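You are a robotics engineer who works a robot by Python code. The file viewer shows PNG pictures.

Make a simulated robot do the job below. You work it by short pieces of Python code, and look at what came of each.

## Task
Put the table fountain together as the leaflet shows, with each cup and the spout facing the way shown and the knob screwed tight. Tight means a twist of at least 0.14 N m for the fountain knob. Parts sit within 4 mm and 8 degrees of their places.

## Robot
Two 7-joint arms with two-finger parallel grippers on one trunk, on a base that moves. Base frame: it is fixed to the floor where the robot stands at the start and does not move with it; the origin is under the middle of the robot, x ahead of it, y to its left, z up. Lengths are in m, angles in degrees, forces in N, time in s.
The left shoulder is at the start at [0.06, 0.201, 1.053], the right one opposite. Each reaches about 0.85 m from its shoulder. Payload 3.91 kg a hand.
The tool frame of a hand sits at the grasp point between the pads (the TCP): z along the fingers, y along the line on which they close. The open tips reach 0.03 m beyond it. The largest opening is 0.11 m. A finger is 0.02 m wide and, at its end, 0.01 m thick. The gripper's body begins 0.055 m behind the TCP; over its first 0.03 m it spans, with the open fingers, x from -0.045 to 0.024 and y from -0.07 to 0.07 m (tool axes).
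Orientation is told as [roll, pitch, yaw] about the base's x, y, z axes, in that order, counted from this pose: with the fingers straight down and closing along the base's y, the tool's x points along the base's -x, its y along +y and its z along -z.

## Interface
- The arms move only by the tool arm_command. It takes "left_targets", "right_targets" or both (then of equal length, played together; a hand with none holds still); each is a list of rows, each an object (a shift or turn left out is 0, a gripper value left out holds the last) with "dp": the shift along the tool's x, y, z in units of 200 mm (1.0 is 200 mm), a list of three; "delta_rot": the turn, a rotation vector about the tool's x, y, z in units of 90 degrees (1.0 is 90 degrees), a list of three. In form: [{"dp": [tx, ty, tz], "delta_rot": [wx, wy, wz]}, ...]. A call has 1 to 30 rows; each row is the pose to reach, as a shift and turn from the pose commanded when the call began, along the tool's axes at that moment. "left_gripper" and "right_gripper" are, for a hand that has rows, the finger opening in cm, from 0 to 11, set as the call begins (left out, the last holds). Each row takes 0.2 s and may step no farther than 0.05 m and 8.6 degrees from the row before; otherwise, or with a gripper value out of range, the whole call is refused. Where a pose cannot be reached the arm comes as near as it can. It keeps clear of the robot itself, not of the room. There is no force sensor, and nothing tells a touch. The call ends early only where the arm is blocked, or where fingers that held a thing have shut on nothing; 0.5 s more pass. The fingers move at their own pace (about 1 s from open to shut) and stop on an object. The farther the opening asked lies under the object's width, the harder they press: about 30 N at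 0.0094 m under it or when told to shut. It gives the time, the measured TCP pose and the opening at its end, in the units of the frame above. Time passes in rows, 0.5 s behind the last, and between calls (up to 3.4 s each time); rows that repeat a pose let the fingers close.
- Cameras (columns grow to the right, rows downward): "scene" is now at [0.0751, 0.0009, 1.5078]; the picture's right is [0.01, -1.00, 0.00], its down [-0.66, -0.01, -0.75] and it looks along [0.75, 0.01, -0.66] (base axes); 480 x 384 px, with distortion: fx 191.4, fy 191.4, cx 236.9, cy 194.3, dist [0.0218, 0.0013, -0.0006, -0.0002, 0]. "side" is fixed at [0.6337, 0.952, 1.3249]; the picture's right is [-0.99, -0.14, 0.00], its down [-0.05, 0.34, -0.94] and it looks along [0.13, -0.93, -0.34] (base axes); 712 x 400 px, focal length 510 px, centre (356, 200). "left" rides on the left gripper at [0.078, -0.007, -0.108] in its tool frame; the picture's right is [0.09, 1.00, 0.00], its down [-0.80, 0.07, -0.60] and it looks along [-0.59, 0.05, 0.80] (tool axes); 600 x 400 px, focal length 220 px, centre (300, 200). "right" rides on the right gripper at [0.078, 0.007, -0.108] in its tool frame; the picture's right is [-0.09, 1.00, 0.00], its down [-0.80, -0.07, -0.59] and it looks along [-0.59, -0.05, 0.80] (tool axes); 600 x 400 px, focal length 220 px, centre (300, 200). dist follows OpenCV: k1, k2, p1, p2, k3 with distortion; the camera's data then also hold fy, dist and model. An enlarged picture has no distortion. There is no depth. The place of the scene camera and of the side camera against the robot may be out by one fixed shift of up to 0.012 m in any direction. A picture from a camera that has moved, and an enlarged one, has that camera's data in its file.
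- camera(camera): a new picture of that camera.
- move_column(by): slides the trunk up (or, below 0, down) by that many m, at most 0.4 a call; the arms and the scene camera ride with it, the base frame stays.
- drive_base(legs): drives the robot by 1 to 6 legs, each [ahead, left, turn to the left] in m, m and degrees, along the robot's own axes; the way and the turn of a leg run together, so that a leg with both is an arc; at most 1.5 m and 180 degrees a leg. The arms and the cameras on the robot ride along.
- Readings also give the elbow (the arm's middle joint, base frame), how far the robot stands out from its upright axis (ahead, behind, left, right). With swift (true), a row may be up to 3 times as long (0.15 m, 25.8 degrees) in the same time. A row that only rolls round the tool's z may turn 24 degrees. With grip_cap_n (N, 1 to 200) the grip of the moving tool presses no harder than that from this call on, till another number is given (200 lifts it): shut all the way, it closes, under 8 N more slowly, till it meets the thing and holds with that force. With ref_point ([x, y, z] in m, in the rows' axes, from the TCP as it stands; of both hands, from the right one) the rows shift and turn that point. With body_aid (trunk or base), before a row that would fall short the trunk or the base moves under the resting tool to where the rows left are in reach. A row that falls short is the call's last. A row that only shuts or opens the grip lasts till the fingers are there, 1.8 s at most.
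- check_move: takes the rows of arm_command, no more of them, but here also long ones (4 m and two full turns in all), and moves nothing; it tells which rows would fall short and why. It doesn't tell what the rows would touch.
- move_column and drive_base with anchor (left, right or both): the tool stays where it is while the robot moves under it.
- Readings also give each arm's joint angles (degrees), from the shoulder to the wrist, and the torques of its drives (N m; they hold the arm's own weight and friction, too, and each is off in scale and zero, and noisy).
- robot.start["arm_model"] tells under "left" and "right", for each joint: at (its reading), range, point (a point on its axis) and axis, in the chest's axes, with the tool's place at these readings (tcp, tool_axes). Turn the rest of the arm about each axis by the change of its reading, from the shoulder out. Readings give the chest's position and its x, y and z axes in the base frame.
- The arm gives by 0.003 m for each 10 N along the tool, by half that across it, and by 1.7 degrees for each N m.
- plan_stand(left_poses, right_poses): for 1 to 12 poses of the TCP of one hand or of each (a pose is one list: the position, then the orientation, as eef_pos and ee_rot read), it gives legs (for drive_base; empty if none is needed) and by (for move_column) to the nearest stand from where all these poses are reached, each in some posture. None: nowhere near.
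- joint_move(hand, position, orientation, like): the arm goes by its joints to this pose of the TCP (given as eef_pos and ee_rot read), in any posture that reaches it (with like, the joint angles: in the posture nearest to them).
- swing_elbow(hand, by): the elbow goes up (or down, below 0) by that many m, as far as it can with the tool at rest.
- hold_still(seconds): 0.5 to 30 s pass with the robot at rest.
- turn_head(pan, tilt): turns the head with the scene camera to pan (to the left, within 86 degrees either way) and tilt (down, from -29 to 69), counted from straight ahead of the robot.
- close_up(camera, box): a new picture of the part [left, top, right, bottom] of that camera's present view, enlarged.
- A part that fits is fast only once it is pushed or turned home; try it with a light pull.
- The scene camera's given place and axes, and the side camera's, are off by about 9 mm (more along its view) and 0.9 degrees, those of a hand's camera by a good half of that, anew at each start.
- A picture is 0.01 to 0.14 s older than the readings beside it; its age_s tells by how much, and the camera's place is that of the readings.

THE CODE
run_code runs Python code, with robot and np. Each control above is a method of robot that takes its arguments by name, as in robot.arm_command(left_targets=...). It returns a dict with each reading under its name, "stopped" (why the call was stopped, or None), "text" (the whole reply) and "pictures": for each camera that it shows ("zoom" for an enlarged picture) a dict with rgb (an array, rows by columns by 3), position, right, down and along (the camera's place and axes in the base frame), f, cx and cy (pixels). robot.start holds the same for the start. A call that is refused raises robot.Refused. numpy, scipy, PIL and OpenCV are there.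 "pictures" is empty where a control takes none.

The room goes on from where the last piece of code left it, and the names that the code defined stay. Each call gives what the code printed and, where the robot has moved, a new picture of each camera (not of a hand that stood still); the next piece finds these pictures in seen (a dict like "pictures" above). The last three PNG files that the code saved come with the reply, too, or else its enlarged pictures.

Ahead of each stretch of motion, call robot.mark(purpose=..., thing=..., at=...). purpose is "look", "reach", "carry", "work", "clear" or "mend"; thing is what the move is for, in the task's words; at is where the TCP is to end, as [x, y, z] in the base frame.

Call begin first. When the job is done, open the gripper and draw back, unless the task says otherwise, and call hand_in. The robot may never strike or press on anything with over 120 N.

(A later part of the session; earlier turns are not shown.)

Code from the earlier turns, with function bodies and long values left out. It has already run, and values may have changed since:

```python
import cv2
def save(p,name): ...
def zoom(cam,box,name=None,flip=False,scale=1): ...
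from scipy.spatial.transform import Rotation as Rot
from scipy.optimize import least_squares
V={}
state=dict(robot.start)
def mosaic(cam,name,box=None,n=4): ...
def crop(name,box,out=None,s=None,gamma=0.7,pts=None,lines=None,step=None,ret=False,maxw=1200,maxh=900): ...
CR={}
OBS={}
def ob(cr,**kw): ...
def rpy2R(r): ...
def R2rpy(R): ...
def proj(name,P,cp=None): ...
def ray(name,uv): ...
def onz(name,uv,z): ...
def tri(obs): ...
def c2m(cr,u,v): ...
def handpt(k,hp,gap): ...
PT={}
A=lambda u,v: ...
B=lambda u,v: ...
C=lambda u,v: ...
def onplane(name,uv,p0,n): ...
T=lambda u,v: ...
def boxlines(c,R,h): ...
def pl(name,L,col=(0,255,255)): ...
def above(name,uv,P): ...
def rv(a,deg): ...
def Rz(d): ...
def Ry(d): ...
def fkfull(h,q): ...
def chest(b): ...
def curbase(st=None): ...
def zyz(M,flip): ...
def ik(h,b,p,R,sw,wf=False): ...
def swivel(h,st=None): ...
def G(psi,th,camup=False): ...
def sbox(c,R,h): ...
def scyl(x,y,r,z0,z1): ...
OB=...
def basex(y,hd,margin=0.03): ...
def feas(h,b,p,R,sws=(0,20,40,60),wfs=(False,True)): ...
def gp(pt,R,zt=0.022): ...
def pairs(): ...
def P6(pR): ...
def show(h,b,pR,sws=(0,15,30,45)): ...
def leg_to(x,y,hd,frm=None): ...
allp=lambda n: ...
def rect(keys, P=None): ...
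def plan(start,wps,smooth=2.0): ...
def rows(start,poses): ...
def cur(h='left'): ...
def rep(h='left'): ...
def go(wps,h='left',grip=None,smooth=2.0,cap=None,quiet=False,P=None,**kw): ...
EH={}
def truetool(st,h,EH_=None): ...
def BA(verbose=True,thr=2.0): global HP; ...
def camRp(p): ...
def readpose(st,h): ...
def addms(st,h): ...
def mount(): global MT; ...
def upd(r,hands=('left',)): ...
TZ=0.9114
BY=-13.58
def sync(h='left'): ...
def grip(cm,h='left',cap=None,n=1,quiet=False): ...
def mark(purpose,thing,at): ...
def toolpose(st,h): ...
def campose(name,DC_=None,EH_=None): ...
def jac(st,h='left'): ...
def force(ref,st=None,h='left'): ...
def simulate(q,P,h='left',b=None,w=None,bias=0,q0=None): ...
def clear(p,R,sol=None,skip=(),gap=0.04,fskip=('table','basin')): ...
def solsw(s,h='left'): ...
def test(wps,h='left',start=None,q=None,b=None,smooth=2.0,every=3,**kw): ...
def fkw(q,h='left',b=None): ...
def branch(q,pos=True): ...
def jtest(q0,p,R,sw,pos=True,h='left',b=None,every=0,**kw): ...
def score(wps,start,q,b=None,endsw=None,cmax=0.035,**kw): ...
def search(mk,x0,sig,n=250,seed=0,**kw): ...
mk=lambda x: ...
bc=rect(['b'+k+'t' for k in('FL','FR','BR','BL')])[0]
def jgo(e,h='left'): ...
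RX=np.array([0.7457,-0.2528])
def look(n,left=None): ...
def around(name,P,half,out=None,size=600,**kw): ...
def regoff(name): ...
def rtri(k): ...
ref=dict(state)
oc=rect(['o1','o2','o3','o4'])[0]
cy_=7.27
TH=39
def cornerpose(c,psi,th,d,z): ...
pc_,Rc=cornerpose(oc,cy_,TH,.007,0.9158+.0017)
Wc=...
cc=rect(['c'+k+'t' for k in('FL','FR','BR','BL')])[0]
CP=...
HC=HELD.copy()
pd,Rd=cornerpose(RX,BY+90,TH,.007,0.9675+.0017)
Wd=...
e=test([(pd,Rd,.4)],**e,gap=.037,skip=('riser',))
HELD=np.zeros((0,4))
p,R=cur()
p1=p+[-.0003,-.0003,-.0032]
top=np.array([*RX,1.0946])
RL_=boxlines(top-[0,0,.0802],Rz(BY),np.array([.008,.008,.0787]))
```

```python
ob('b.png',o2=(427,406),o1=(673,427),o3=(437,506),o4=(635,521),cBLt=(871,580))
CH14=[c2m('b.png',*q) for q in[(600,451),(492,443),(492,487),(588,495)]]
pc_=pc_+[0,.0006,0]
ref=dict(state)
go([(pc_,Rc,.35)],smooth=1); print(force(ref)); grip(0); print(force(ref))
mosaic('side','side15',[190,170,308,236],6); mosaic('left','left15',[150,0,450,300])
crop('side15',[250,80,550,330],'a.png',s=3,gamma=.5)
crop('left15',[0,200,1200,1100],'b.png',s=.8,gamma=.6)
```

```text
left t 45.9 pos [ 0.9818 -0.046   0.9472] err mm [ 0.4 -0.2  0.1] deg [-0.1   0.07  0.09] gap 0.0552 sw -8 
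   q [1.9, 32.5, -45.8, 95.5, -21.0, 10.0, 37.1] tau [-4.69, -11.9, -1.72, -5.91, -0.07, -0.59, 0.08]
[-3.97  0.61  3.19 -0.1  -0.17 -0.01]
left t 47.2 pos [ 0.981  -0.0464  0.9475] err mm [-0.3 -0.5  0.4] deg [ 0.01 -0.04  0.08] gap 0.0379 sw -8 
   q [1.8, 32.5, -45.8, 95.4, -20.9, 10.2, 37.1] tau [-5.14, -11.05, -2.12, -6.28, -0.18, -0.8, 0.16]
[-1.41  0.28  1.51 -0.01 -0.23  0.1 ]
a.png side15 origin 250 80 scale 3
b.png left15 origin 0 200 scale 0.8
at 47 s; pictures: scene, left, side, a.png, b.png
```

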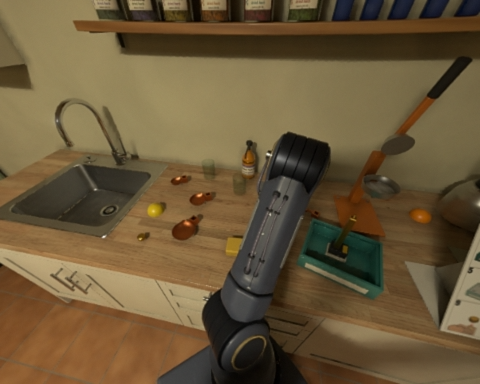

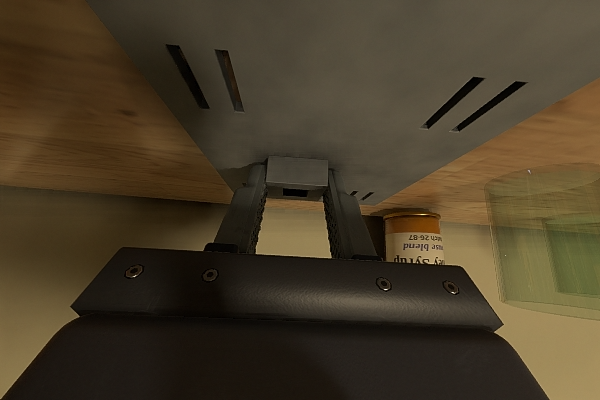

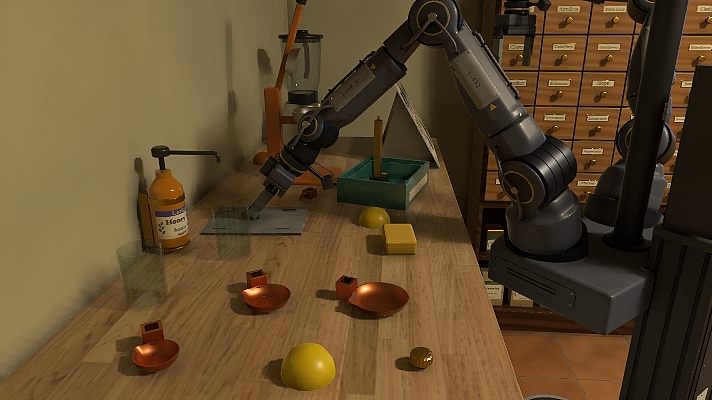

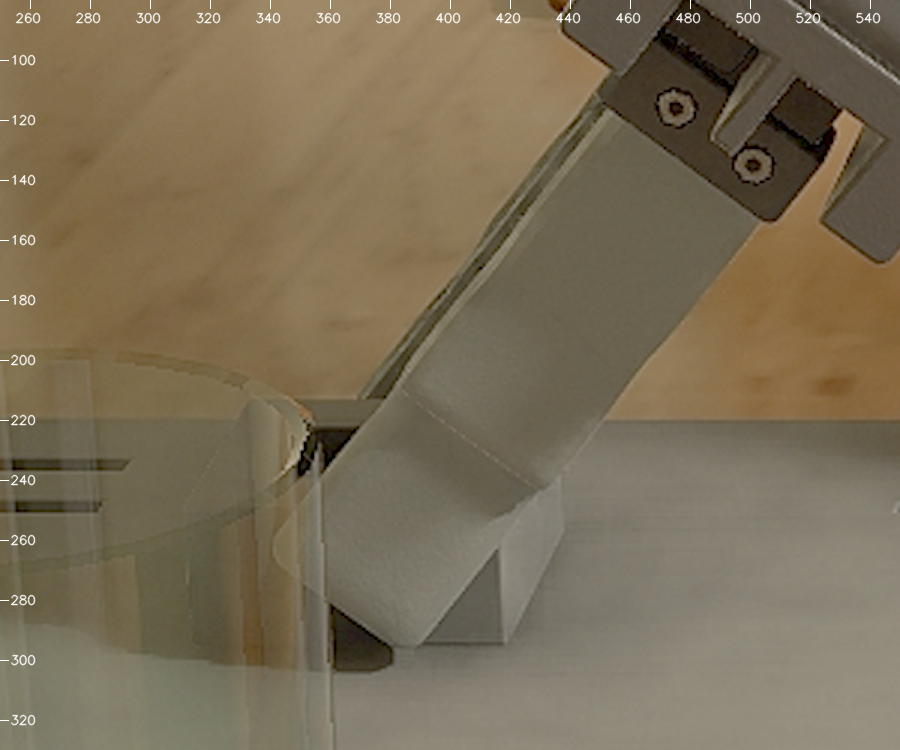

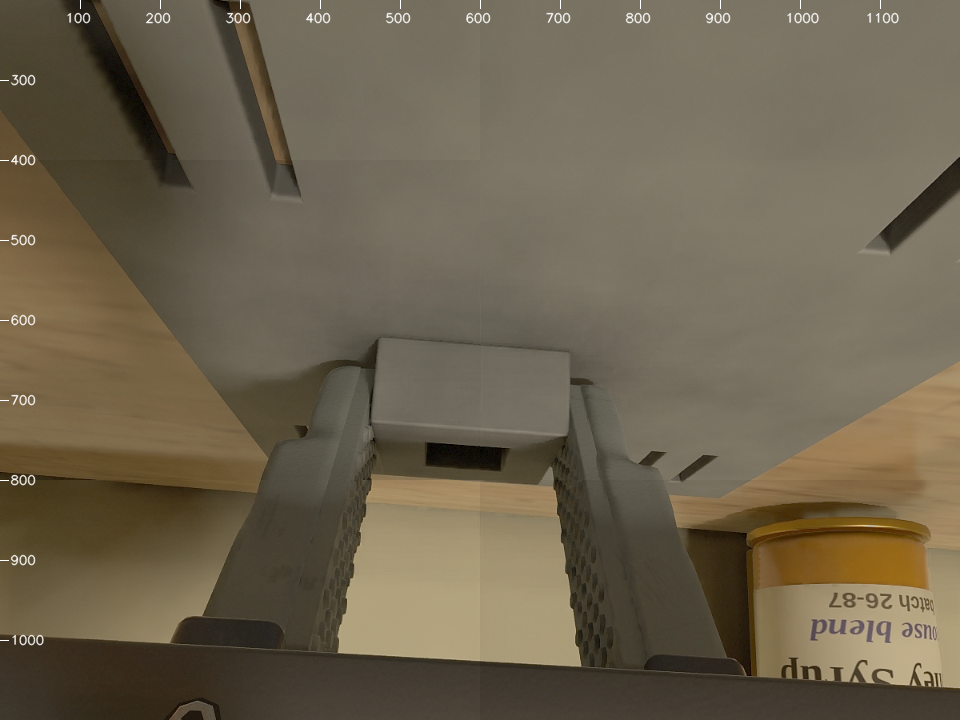

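```python
def track(n1,n2,uv,r=30,s=40):
    g=lambda n:cv2.cvtColor(V[n]['rgb'],cv2.COLOR_RGB2GRAY).astype(np.float32); x,y=int(uv[0]),int(uv[1])
    m=cv2.matchTemplate(g(n2)[y-r-s:y+r+s,x-r-s:x+r+s],g(n1)[y-r:y+r,x-r:x+r],cv2.TM_CCOEFF_NORMED); _,v,_,l=cv2.minMaxLoc(m); return np.array(l)-s,round(v,2)
mark('carry','cover',pd)
HELD=HC
Wd=[(pc_+[0,0,.04],Rc,.5),(pc_+[-.05,-.03,.17],G(15,TH),.85),(pd+[.05,.09,.19],G(50,TH),.85),(pd+[0,0,.178],Rd,.85),(pd+[0,0,.152],Rd,.3)]
test(Wd,every=0,gap=.037); P=plan(cur(),Wd)
go(None,P=P[:6]); mosaic('left','left16',[150,0,450,300])
tr=[track('left15','left16',uv) for uv in[(355,430),(1100,500),(870,785)]]; print(tr)
if max(np.abs(t[0]).max() for t in tr)<20:
    go(None,P=P[6:])
    mosaic('left','left17',[150,0,450,300]); print([track('left15','left17',uv) for uv in[(355,430),(1100,500),(870,785)]])
```

```text
19 rows; worst (0.021, 'F:riser') 18 joint margin 9 end [-47.  52. -70.  62.  -8. 104. 110.] sw -32
left t 48.9 pos [ 0.9393 -0.0702  1.0933] err mm [-0.6  0.7  0.6] deg [-0.29 -0.11 -0.21] gap 0.0379 sw 0 
   q [-27.0, 18.1, -61.2, 92.4, -32.3, 36.7, 49.6] tau [-3.93, -5.45, -0.15, -9.23, -0.56, -0.68, -0.06]
[(array([1, 6]), 0.89), (array([0, 0]), 0.98), (array([0, 0]), 0.98)]
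left t 52.4 pos [ 0.7417 -0.2695  1.1509] err mm [0.3 0.9 0.1] deg [ 0.01 -0.24 -0.37] gap 0.0379 sw -29 
   q [-47.1, 50.3, -66.9, 63.2, -10.8, 103.9, 111.3] tau [-5.94, -12.94, -3.9, -6.9, -1.13, 0.46, 0.05]
[(array([1, 6]), 0.85), (array([-1,  1]), 0.93), (array([0, 0]), 0.79)]
at 52 s; pictures: scene, left, side, 325_zoom.png, 326_zoom.png, 327_zoom.png
```

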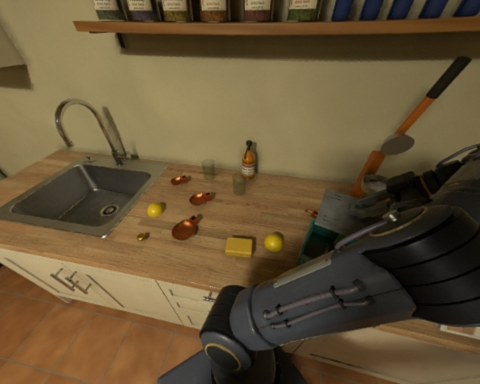

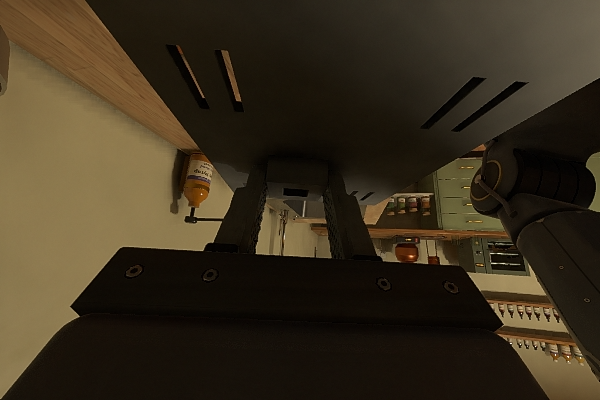

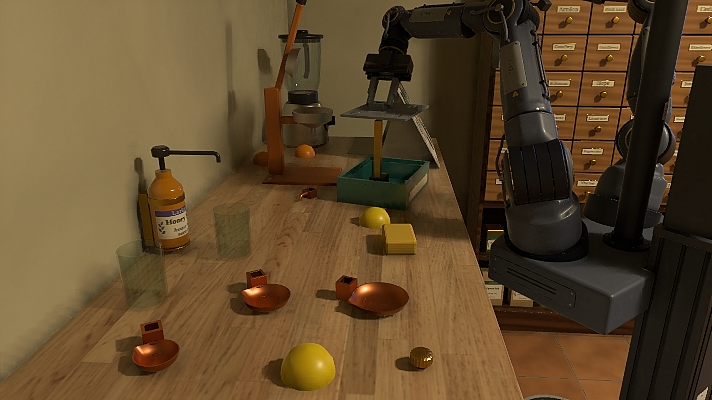

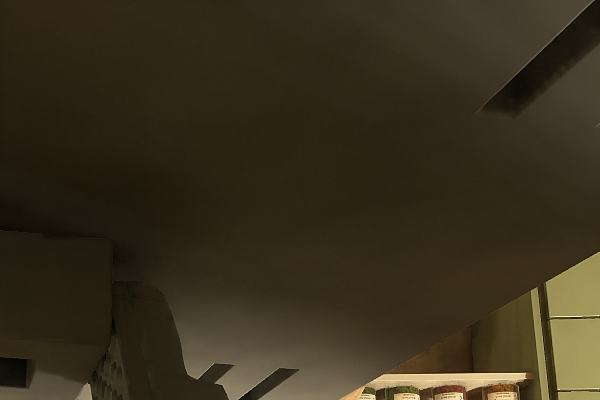

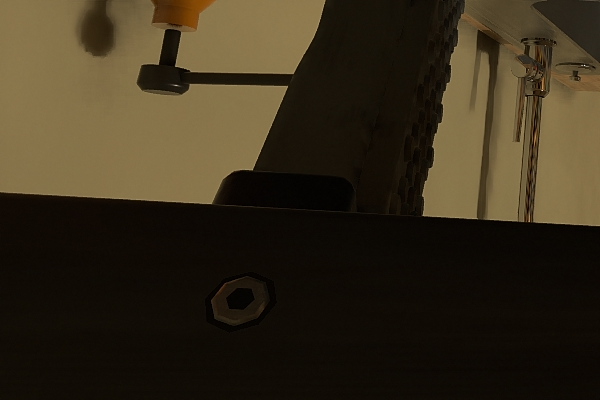

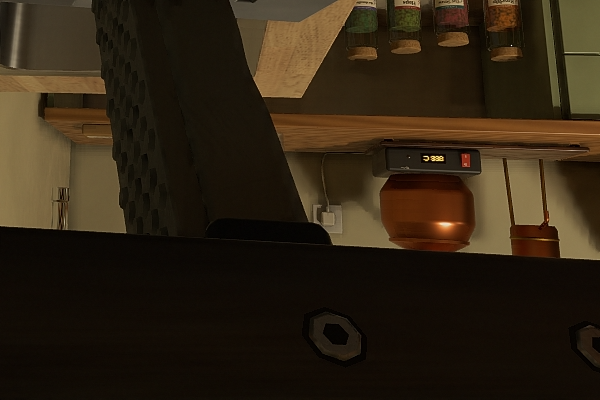

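```python
upd({},('right',))
def look(n,left=None):
    upd({},('right',))
    mosaic('scene','scene%s'%n,[280,175,440,300],6); mosaic('side','side%s'%n,[325,85,440,215],6); mosaic('right','right%s'%n,[400,0,600,266],6)
    if left: mosaic('left','left%s'%n,left)
look(17)
CK=['cFLt','cFRt','cBRt','cBLt','o1','o2','o3','o4']
p,R=cur(); CT={k:Rc.T@(PT[k]-(pc_-[0,.0006,0])) for k in CK}
BK=['bFLt','bFRt','bBLt','bBRt','bFLb','s1','s2','s3','s4']
pp=lambda n:[proj(n,p+R@x) for x in CT.values()]+[proj(n,PT[k]) for k in BK]
crop('side17',[60,30,660,330],'a.png',s=2,gamma=.5,pts=pp('side17'))
crop('scene17',[80,50,680,550],'b.png',s=1.9,gamma=.5,pts=pp('scene17'))
crop('right17',[150,0,1200,1400],'c.png',s=.7,gamma=.5,pts=pp('right17'))
```

```text
a.png side17 origin 60 30 scale 2
b.png scene17 origin 80 50 scale 1.9
c.png right17 origin 150 0 scale 0.7
at 52 s; pictures: a.png, b.png, c.png
```

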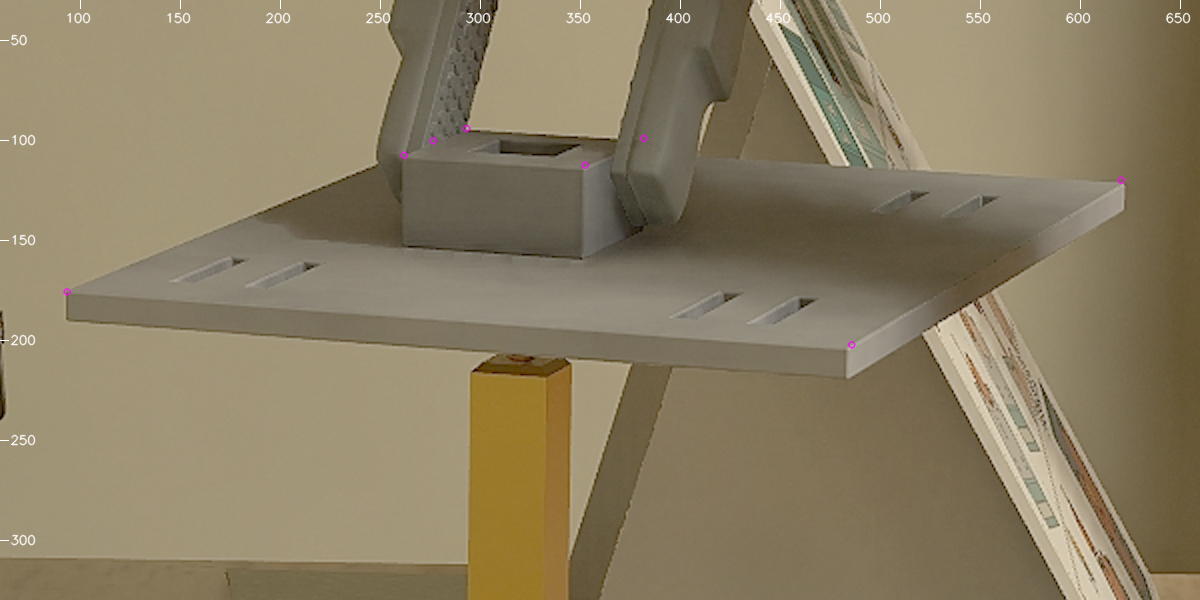

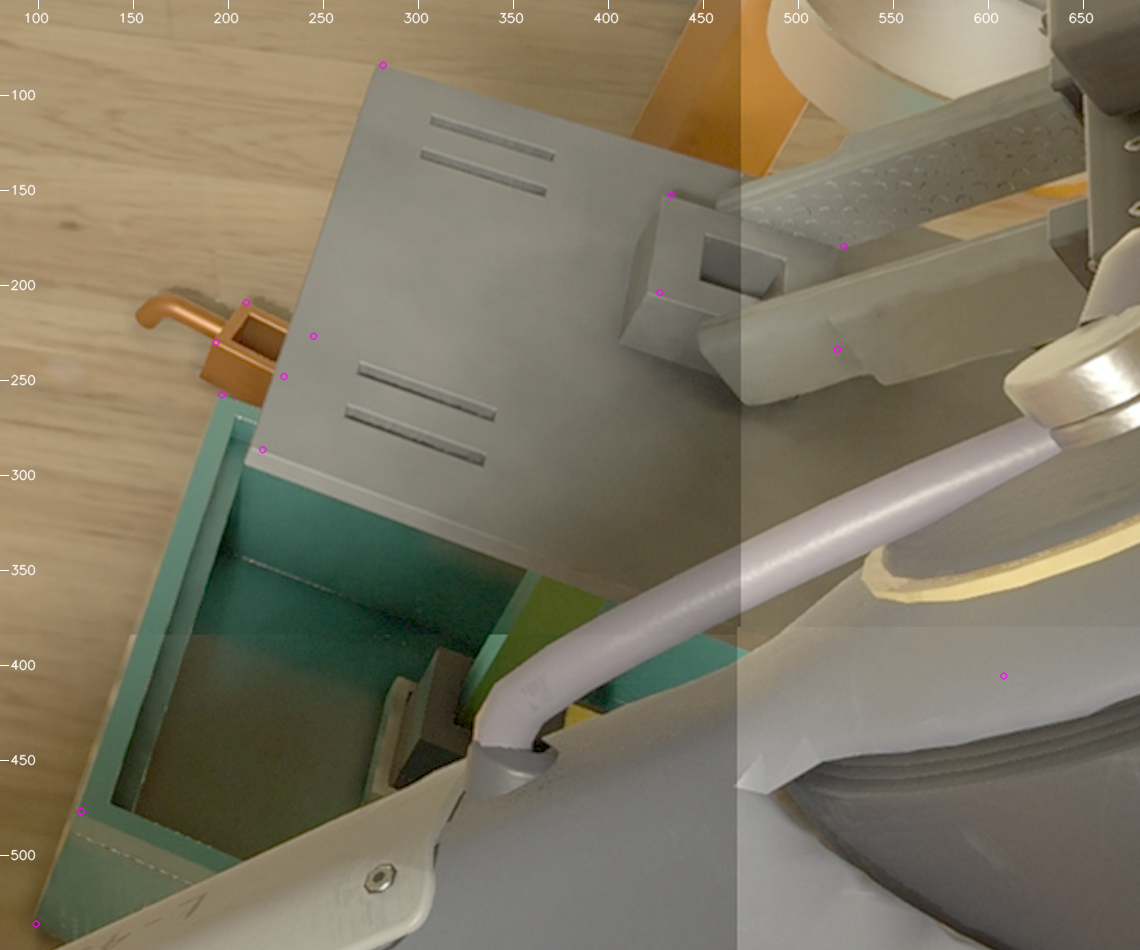

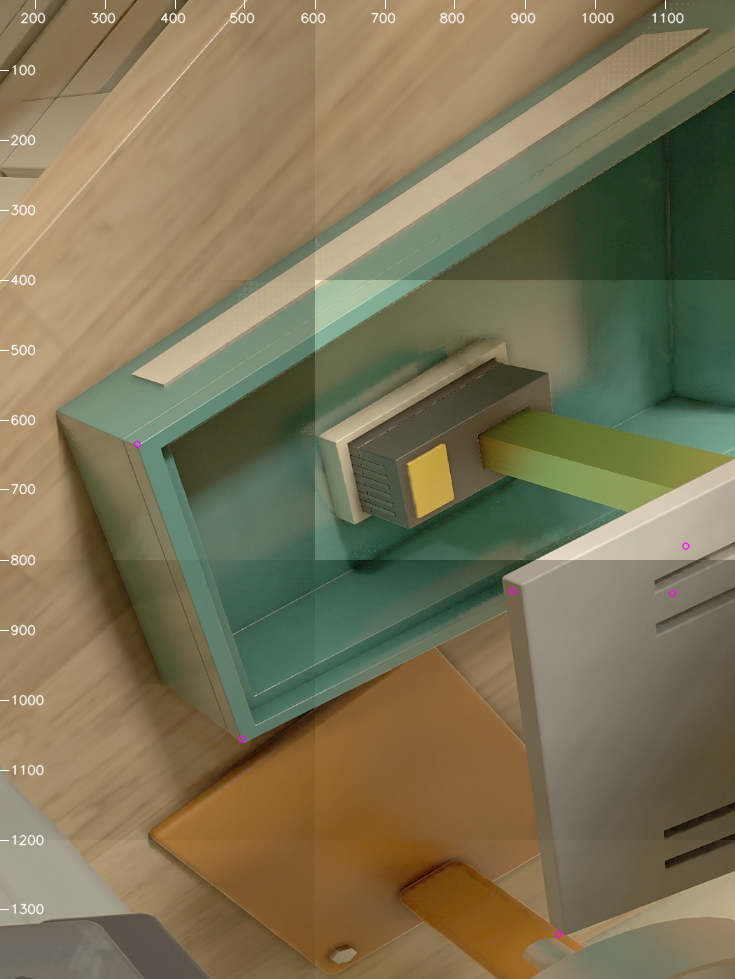

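```python
def register(name):
    v=V[name]; key=(v['state']['clock'],v['cam'])
    if v['cam']=='side': return
    it=[(n,PT[k],np.array(uv)) for (n,k),uv in OBS.items() if (V[n]['state']['clock'],V[n]['cam'])==key and k in PT and k[1]!='_']
    if not it: return
    f=lambda e:np.concatenate([(proj(n,P,campose(n,None,{key:e}))-uv)/.7 for n,P,uv in it]+[e[:3]/.001,e[3:]/np.radians(.12)])
    s=least_squares(f,np.zeros(6),x_scale=1e-3); EH[key]=s.x; print('reg',name,(s.x[:3]*1e3).round(1),np.degrees(s.x[3:]).round(2),'max res',np.abs(s.fun[:-6]*.7).max().round(1))
def mo(cr,**kw): return [(*c2m(cr,*uv),k) for k,uv in kw.items()]
def fitbody(model,obs,p0,R0_,sp=.005,sr=1.0):
    f=lambda x:np.concatenate([(proj(n,p0+x[:3]+Rot.from_rotvec(x[3:]).as_matrix()@R0_@model[k])-uv)/.7 for n,uv,k in obs]+[x[:3]/sp,x[3:]/np.radians(sr)])
    s=least_squares(f,np.zeros(6),x_scale=1e-3); sd=np.sqrt(np.diag(np.linalg.inv(s.jac.T@s.jac)))
    print('fit d mm',(s.x[:3]*1e3).round(2),'deg',np.degrees(s.x[3:]).round(2),'sd',(sd[:3]*1e3).round(2),np.degrees(sd[3:]).round(2),'\n res',(s.fun[:-6]*.7).round(1))
    return p0+s.x[:3],Rot.from_rotvec(s.x[3:]).as_matrix()@R0_
ob('b.png',bBLt=(221,397),bFLt=(80,811),s1=(216,344),s2=(246,304),uBLt=(440,647)); ob('c.png',bFRt=(140,445),bBRt=(245,742),bFRb=(56,412),uFLt=(549,373),fFRt=(334,440))
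register('scene17'); register('right17')
# cover model in basin axes (x back, y left), origin: hole axis at the plate's top
hx,hy=.0158,.0141
cm={k:Rz(90)@Rz(-cy_)@(PT[k]-[oc[0],oc[1],PT['cFLt'][2]]) for k in CK}; print({k:v.round(4) for k,v in cm.items()})
o=mo('a.png',cBRt=(67,293),cBLt=(848,349),cFLt=(1124,183),o3=(403,158),o4=(584,169))+mo('b.png',cBRt=(378,62),cBLt=(253,449),o3=(665,193),o4=(651,292))+mo('c.png',cFLt=(520,585),cFRt=(563,936))
pcov,Rcov=fitbody(cm,o,np.array([*RX,1.1195]),Rz(BY))
CR['t']=('side14',int(proj('side14',top)[0])-62,int(proj('side14',top)[1])-62,500/124)
around('side14',top,.02,'a.png',size=600,gamma=.5); around('scene14',top,.02,'b.png',size=600,gamma=.5); around('scene14',np.array([*RX,.95]),.04,'c.png',size=700,gamma=.5,pts=[proj('scene14',PT[k]) for k in('fFLt','fBLt','fFRt')])
```

```text
reg scene17 [-0.3 -0.3  0. ] [ 0.   -0.04  0.03] max res 0.8
reg right17 [ 0.4 -1.  -1.4] [0.23 0.1  0.02] max res 3.6
{'cFLt': array([-0.0923, -0.1156,  0.    ]), 'cFRt': array([ 0.0605, -0.1155,  0.0001]), 'cBRt': array([0.0608, 0.0877, 0.0001]), 'cBLt': array([-0.0925,  0.0876,  0.0001]), 'o1': array([-0.0185, -0.0186,  0.0183]), 'o2': array([ 0.0187, -0.0185,  0.0183]), 'o3': array([0.0184, 0.0189, 0.0182]), 'o4': array([-0.0186,  0.0182,  0.0183])}
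fit d mm [ 0.18  0.61 -1.06] deg [-0.02 -0.23 -0.33] sd [0.1  0.09 0.09] [0.06 0.06 0.05] 
 res [-1.5 -0.1 -0.6  0.5 -0.7  1.2 -0.  -0.3 -0.2 -0.3  2.   1.8  1.8 -0.   1.5  1.7  2.1  1.   0.5  0.3  1.9 -2.4]
a.png side14 origin 271 160 scale 6.0
b.png scene14 origin 250 123 scale 7.1429
c.png scene14 origin 116 267 scale 4.8611
at 52 s; pictures: a.png, b.png, c.png
```

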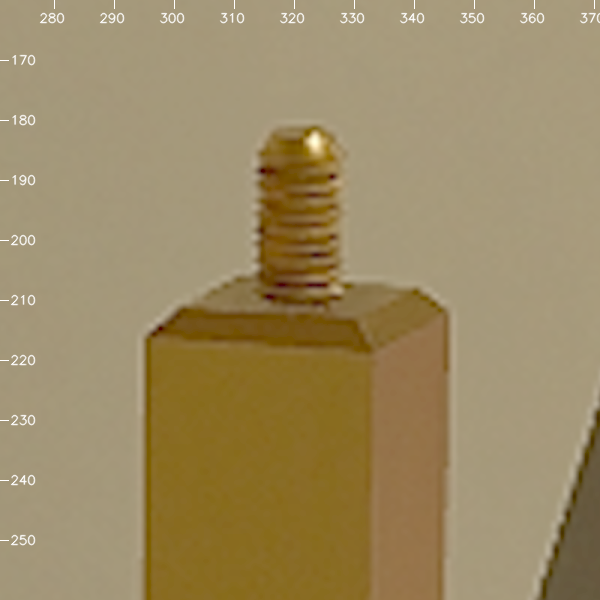

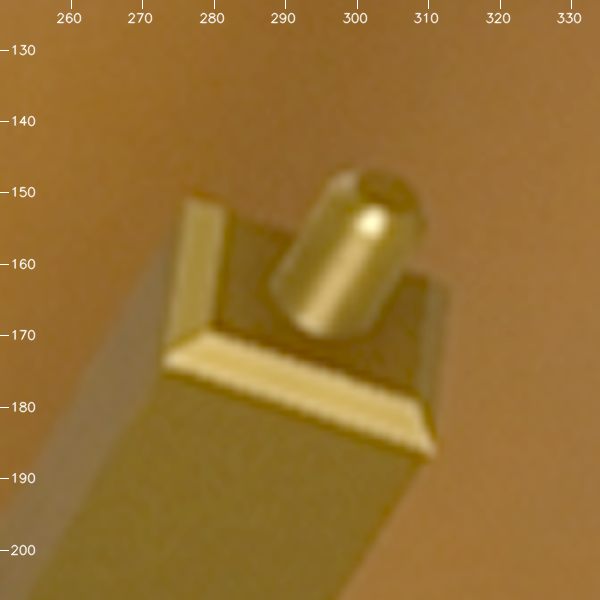

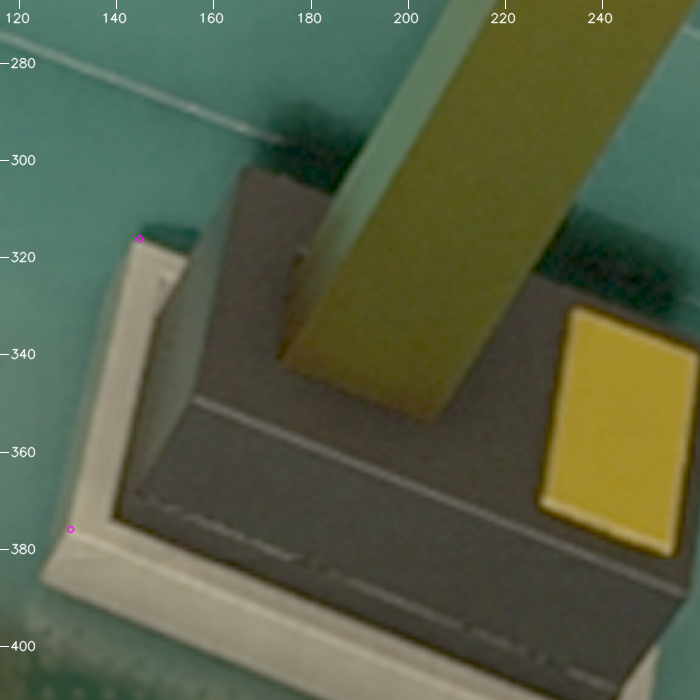

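```python
ob('c.png',fBLt=(139,235),fFLt=(72,530)); register('scene14')
rm={'FL':np.array([-.008,.008,-.0015]),'FR':np.array([-.008,-.008,-.0015]),'BL':np.array([.008,.008,-.0015]),'BR':np.array([.008,-.008,-.0015])}
prt,Rrt=fitbody(rm,mo('a.png',BL=(146,337),FL=(372,353),FR=(448,312))+mo('b.png',BL=(187,195),FL=(163,363),FR=(437,457),BR=(450,285)),top,Rz(BY))
print('riser top',prt,'cover hole',pcov,'diff (basin axes)',Rz(-BY)@(prt-pcov)*1e3)
ccen=np.mean([cm[k] for k in CK[:4]],0); print('ideal hole for centred cover',bc-Rz(BY)@ccen, Rz(-BY)@(bc-Rz(BY)@ccen-prt)*1e3)
CR['t']=('side0',1100,560,1.5); print('ledge',above(*T(786,295),PT['bFLt']))
```

```text
reg scene14 [ 0.   0.  -0.1] [ 0.01  0.01 -0.01] max res 0.5
fit d mm [ 0.1  -0.82 -0.1 ] deg [ 0.3  -0.26  0.28] sd [0.15 0.18 0.16] [0.72 0.68 0.61] 
 res [-0.   0.3  0.6  0.4  0.6  0.5  0.2  0.2  0.4 -0.7 -0.4 -1.2  0.3 -0.2]
riser top [ 0.7458 -0.2536  1.0945] cover hole [ 0.7459 -0.2522  1.1184] diff (basin axes) [  0.2557  -1.4063 -23.9433]
ideal hole for centred cover [ 0.7458 -0.2531  0.9716] [  -0.0934    0.4637 -122.8875]
ledge [ 0.671  -0.1371  0.9621]
at 52 s; pictures: none, as the robot has not moved
```

```python
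def shifted(about,d,rot=(0,0,0),pose=None):
    p,R=pose or cur(); E=Rot.from_rotvec(np.radians(rot)).as_matrix(); return about+d+E@(p-about),E@R
ref=dict(state); p1,R1=shifted(pcov,Rz(BY)@[.00025,-.0013,0],(0,.2,.35))
test([(p1-[0,0,.152],R1,.4)],every=0,gap=.037,skip=('riser',))
mark('carry','cover',p1-[0,0,.1514])
go([(p1-[0,0,.010],R1,.2),(p1-[0,0,.027],R1,.1)],smooth=1); f=force(ref); print(f)
if f[2]>-6 and (toolpose(state,'left')[0]-cur()[0])[2]<.0025:
    go([(p1-[0,0,.11],R1,.4),(p1-[0,0,.138],R1,.25)]); print(force(ref))
look(18)
crop('side18',[30,100,700,780],'a.png',s=1.4,gamma=.5)
crop('scene18',[50,150,680,700],'b.png',s=1.6,gamma=.5)
crop('right18',[150,0,1200,1400],'c.png',s=.7,gamma=.5)
```

```text
11 rows; worst (0.03, 'leaflet') 8 joint margin 11 end [-43.  60. -62.  78.  -4.  84. 120.] sw -30
left t 54.0 pos [ 0.741  -0.2718  1.1243] err mm [-0.6 -0.   0.5] deg [-0.12 -0.04 -0.08] gap 0.0379 sw -27 
   q [-46.7, 51.5, -66.1, 66.4, -9.4, 100.7, 113.2] tau [-5.83, -12.39, -3.78, -6.96, -1.06, 0.55, 0.03]
[-0.2  -0.43 -0.36  0.1   0.04  0.03]
left t 56.1 pos [ 0.7413 -0.2709  1.0137] err mm [-0.3  0.9  0.8] deg [-0.15 -0.   -0.05] gap 0.0379 sw -30 
   q [-44.3, 58.0, -62.3, 77.8, -5.0, 85.2, 119.1] tau [-5.66, -13.61, -4.21, -5.72, -0.98, 0.75, 0.03]
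[-1.26  2.69 -0.37 -0.26  0.05 -0.03]
a.png side18 origin 30 100 scale 1.4
b.png scene18 origin 50 150 scale 1.6
c.png right18 origin 150 0 scale 0.7
at 56 s; pictures: scene, left, side, a.png, b.png, c.png
```

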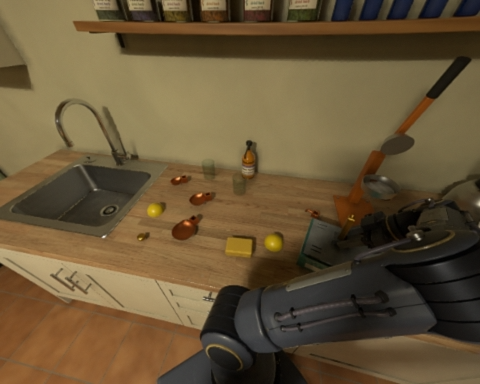

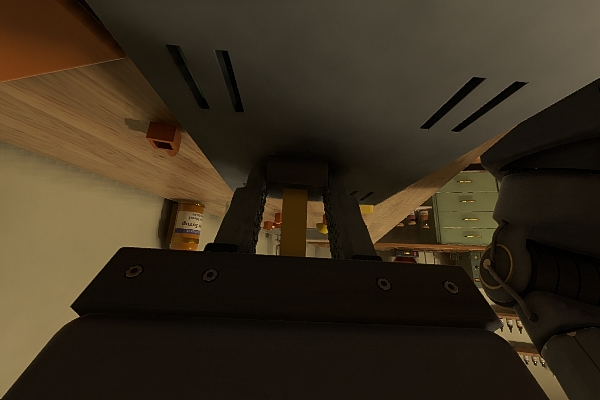

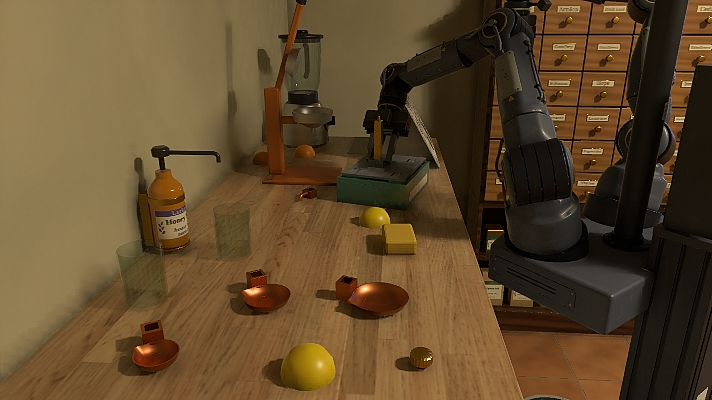

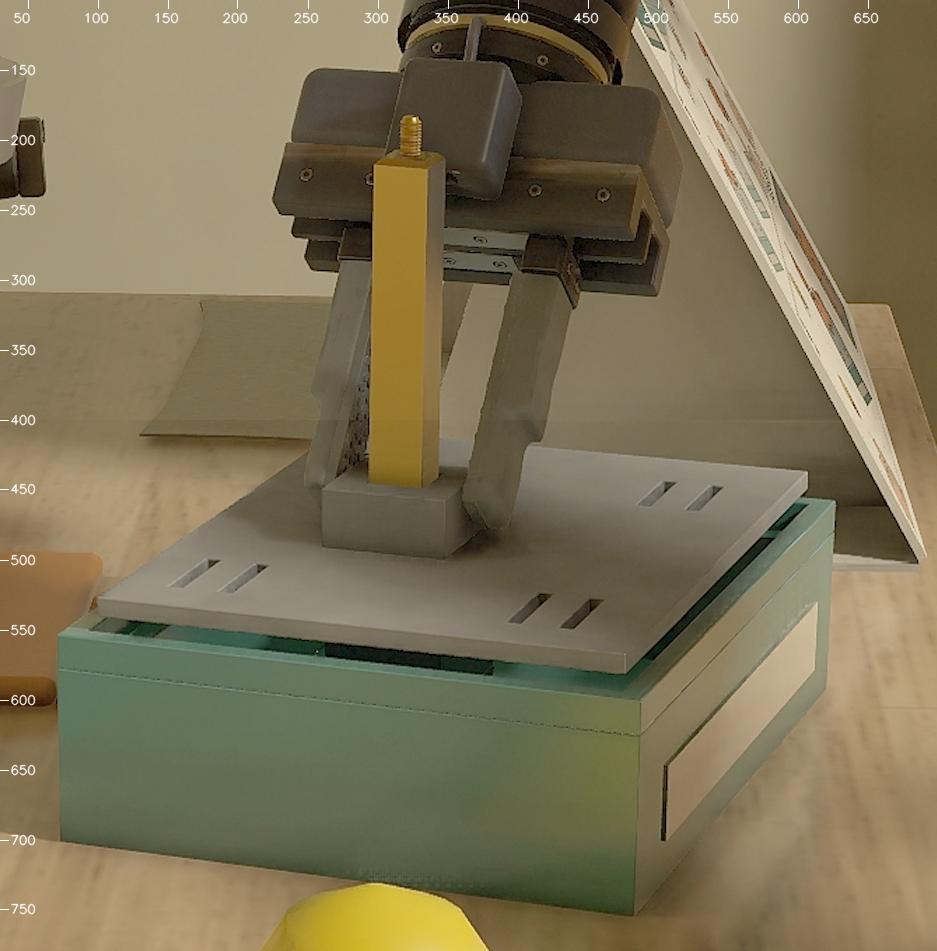

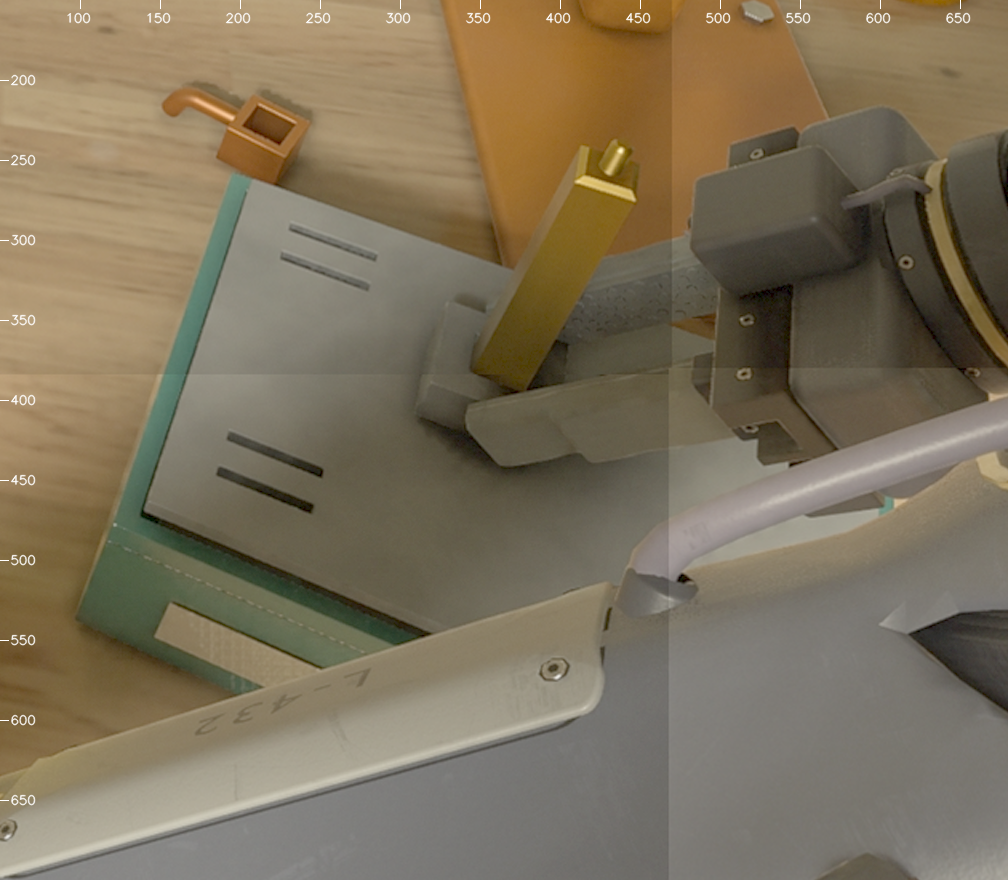

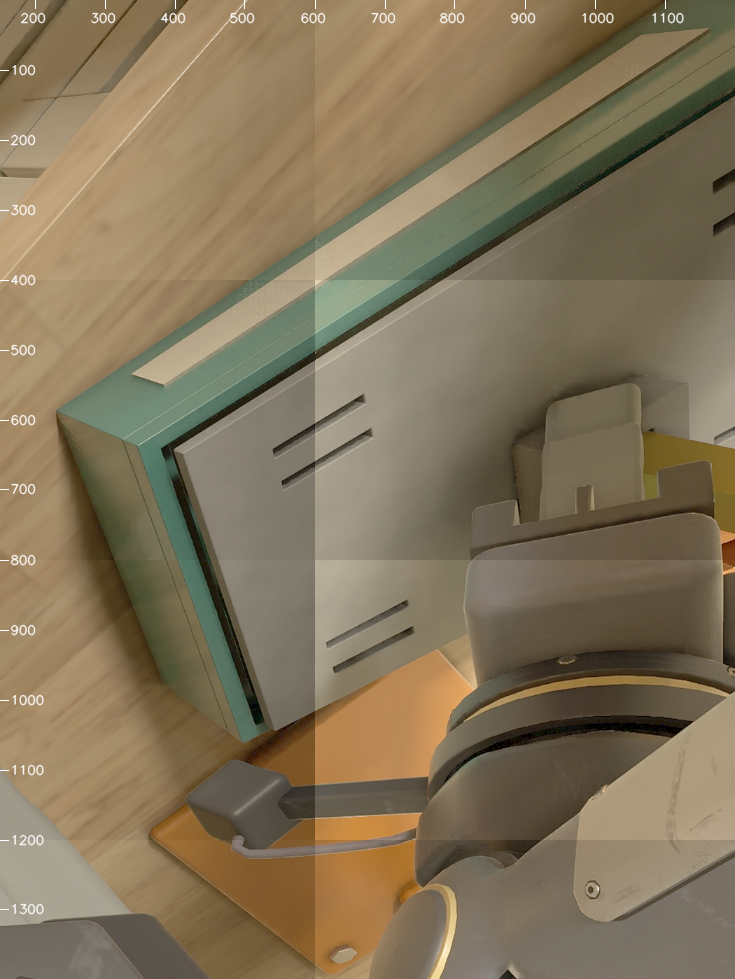

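```python
ob('b.png',bBLt=(234,174),bFLt=(114,524),s1=(229,130),s2=(255,94),s3=(308,120),s4=(285,157),bFLb=(75,618)); register('scene18')
ob('c.png',bFRt=(140,445),bBRt=(245,742),bFRb=(56,412)); register('right18')
o=mo('a.png',cBRt=(98,598),cBLt=(626,655),cFLt=(807,472),o3=(323,487),o4=(445,499))+mo('b.png',cBRt=(251,178),cBLt=(152,502))+mo('c.png',cFLt=(184,453),cFRt=(276,730))
pcov,Rcov=fitbody(cm,o,np.array([.7458,-.2531,.9805]),Rz(BY))
dev=np.array([Rz(-BY)@(pcov+Rcov@cm[k]-bc) for k in CK[:4]]); print(dev)
if (np.abs(dev[:,0])<.0785).all() and (np.abs(dev[:,1])<.1035).all():
    d=np.array([.7458,-.2532,pcov[2]])-pcov; yaw=np.degrees(Rot.from_matrix(Rz(BY)@Rcov.T).as_rotvec())[2]
    p1,R1=shifted(pcov,d*.7,(0,0,yaw)); dz=pcov[2]-.967
    ref=dict(state); go([(p1-[0,0,.002],R1,.1),(p1-[0,0,dz+.001],R1,.1)],smooth=1); print(force(ref))
    look(19); crop('side19',[30,350,700,700],'a.png',s=1.7,gamma=.5); crop('right19',[150,0,1200,1200],'c.png',s=.7,gamma=.5)
```

```text
reg scene18 [ 0.6 -0.3  0.2] [-0.05  0.04  0.01] max res 1.9
reg right18 [ 0.9 -0.4 -2.3] [ 0.23  0.12 -0.08] max res 2.6
fit d mm [-0.84  0.97  1.22] deg [-0.07  0.17  0.21] sd [0.11 0.13 0.11] [0.09 0.09 0.06] 
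 res [-0.4 -0.2  0.2 -0.7  0.6  0.4  0.6  1.3  0.8  0.5  1.   0.2 -2.  -1.1 -0.1  0.8  0.3  0.6]
[[-0.0771 -0.1012  0.0105]
 [ 0.0758 -0.1005  0.0102]
 [ 0.0753  0.1026  0.0098]
 [-0.078   0.102   0.0102]]
left t 57.3 pos [ 0.7423 -0.2724  0.9989] err mm [0.2 0.1 1.8] deg [-0.07 -0.23 -0.08] gap 0.0379 sw -29 
   q [-43.5, 59.4, -61.6, 78.2, -4.4, 83.7, 119.7] tau [-5.62, -13.51, -4.04, -4.59, -0.54, 0.14, 0.03]
[ 0.47  0.89 -3.74 -0.31 -0.08 -0.12]
a.png side19 origin 30 350 scale 1.7
c.png right19 origin 150 0 scale 0.7
at 57 s; pictures: scene, left, side, a.png, c.png
```

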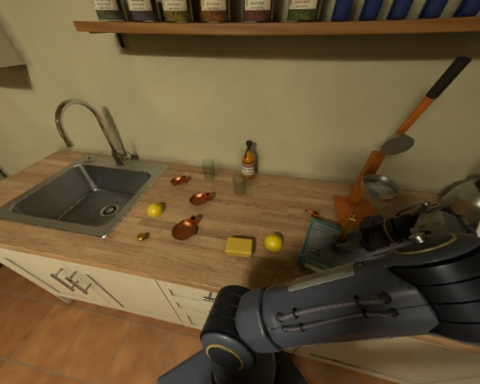

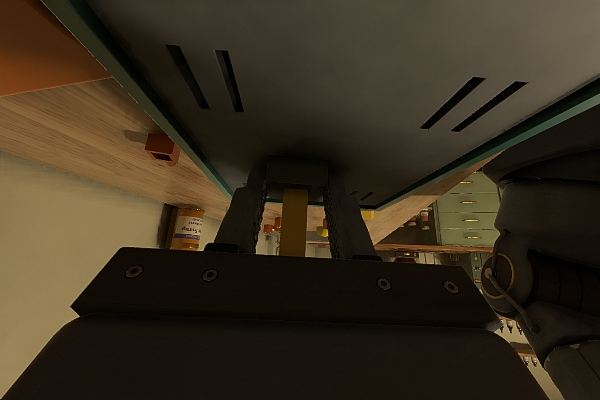

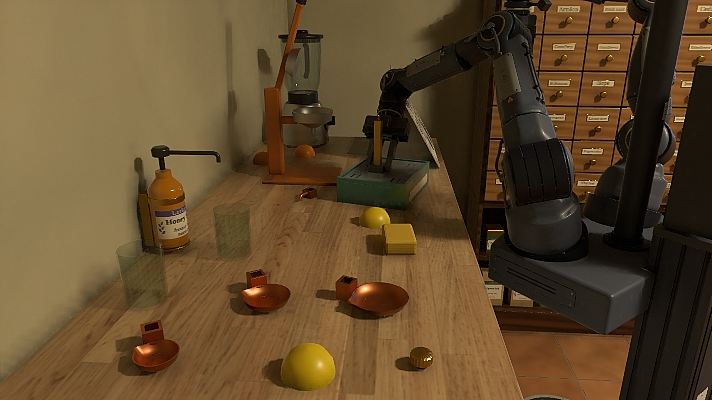

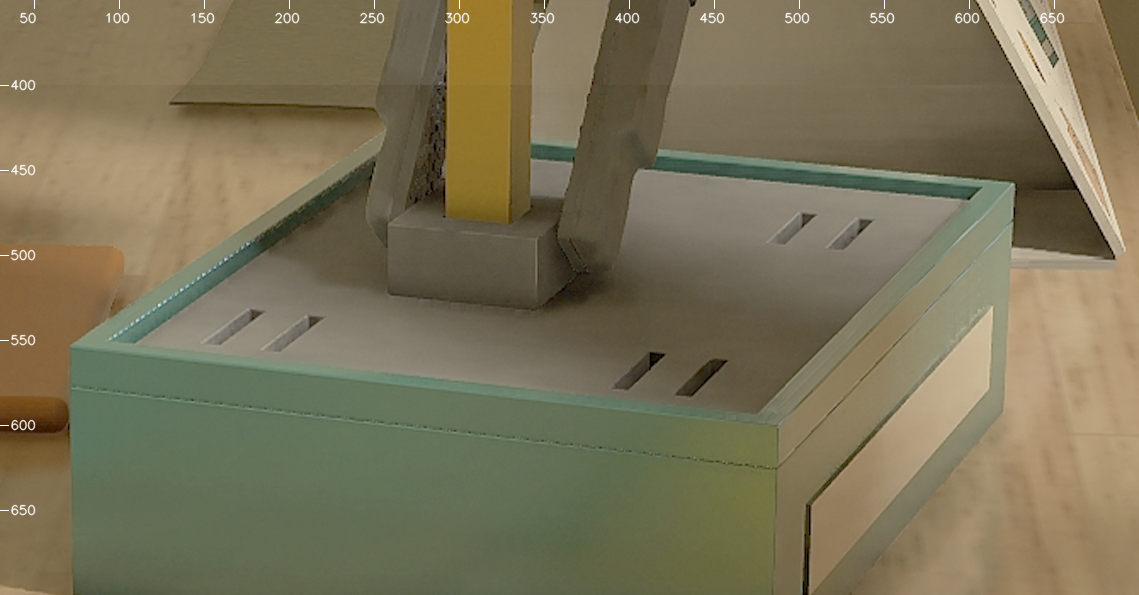

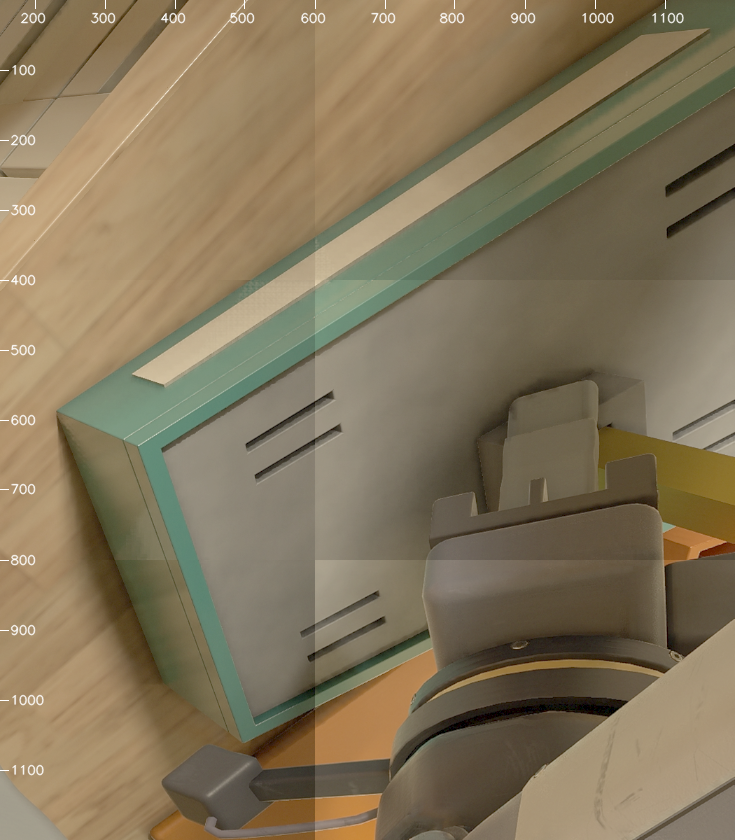

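```python
RX=np.array([.7458,-.2534]); HELD=np.zeros((0,4))
gc,gy,_,_=rect(['g2','g1','g4','g3']); mc,my,_,_=rect(['m1','m4','m3','m2']); kc,ky,_,_=rect(['k3','k2','k1','k4']); print(gc,gy,mc,my,kc,ky)
lip=tri([('side0',(900+731/1.5,1040+247/1.5)),('left0',(1150+235/1.4,620+455/1.4)),('right0',(1400+672/1.2,560+353/1.2))]); print('lip',Rz(-gy)@(lip-gc))
pg_,Rg=cornerpose(gc,gy,38,.002,.924)
p,R=cur()
Wg=[(p+[0,0,.06]-R[:,2]*.01,R,.7),(p+[0,0,.16]-R[:,2]*.02,R),([.745,-.05,1.17],G(35,38)),(pg_+[-.01,-.03,.10],G(gy+5,38)),(pg_+[0,0,.06],Rg),(pg_+[0,0,.025],Rg,.5)]
e=test(Wg,gap=.055); e=test([(pg_,Rg,.4)],**e,every=0)
HELD=np.array([[*(Rg.T@(gc+Rz(gy)@[a,b_,-.018]-pg_)),r_] for a,b_,r_ in[(0,0,.018),(-.075,0,.015),(-.05,.025,.015),(-.05,-.025,.015),(-.045,0,.015)]])
pgd,Rgd=cornerpose(RX,BY+90,38,.002,.924-TZ+.9853)
Wh=[(pg_+[0,0,.05],Rg,.7),([.74,.05,1.15],G(15,38)),(pgd+[0,.04,.17],G(BY+80,38)),(pgd+[0,0,.15],Rgd),(pgd+[0,0,.126],Rgd,.3)]
e=test(Wh,**e,gap=.025); e=test([(pgd,Rgd,.4)],**e,gap=.025,skip=('riser',),every=0)
```

```text
[0.7445 0.2604 0.9395] -17.37 [0.8904 0.258  0.9395] -54.19 [0.9796 0.4202 0.9395] -56.54
lip [-0.0181  0.0364 -0.0133]
  0 [ 0.742 -0.273  1.005] [-43.  59. -62.  77.  -5.  85. 119.] sw -30 (0.01, 'F:riser')
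  3 [ 0.74  -0.281  1.105] [-46.  54. -65.  67.  -8.  99. 115.] sw -29 (0.013, 'F:riser')
  6 [ 0.741 -0.216  1.172] [-57.  39. -70.  77. -21.  94. 103.] sw -20 (0.049, 'F:riser')
  9 [ 0.744 -0.08   1.17 ] [-126.    9. -124.  106.  -51.   83.   97.] sw 17 (0.13, 'riser')
  12 [0.737 0.05  1.129] [-139.   31. -171.  124.  -41.   47.   48.] sw 19 (0.131, 'table')
  15 [0.727 0.177 1.077] [-165.   42. -220.  122.  -36.   39.   -4.] sw 50 (0.131, 'table')
  18 [0.732 0.262 1.002] [-187.   55. -248.  111.  -42.   45.  -33.] sw 64 (0.109, 'F:lemon2')
  20 [0.733 0.264 0.979] [-189.   56. -252.  112.  -44.   42.  -33.] sw 64 (0.088, 'table')
21 rows; worst (0.01, 'F:riser') 0 joint margin -105 end [-189.   56. -252.  112.  -44.   42.  -33.] sw 64
4 rows; worst (0.063, 'table') 3 joint margin -109 end [-191.   57. -256.  113.  -46.   38.  -34.] sw 63
  0 [0.733 0.264 0.962] [-190.   56. -255.  113.  -45.   39.  -33.] sw 63 (0.071, 'table')
  3 [0.734 0.214 1.038] [-177.   46. -237.  119.  -39.   38.  -18.] sw 56 (0.131, 'table')
  6 [0.738 0.102 1.115] [-149.   35. -193.  124.  -37.   41.   23.] sw 33 (0.131, 'table')
  9 [ 0.741 -0.02   1.162] [-131.   25. -147.  115.  -42.   63.   70.] sw 9 (0.131, 'table')
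  12 [ 0.742 -0.148  1.184] [-140.  -21. -108.   91.  -67.  118.  124.] sw 50 (0.052, 'F:riser')
  15 [ 0.743 -0.255  1.18 ] [-169.  -43. -122.   63.  -72.  137.  145.] sw 63 (0.025, 'F:riser')
  18 [ 0.743 -0.266  1.154] [-169.  -46. -123.   63.  -71.  135.  151.] sw 63 (-0.002, 'F:riser')
19 rows; worst (-0.002, 'F:riser') 18 joint margin -108 end [-169.  -46. -123.   63.  -71.  135.  151.] sw 63
9 rows; worst (0.04, 'leaflet') 8 joint margin -39 end [-161.  -53. -124.   78.  -70.  122.  163.] sw 63
at 57 s; pictures: none, as the robot has not moved
```

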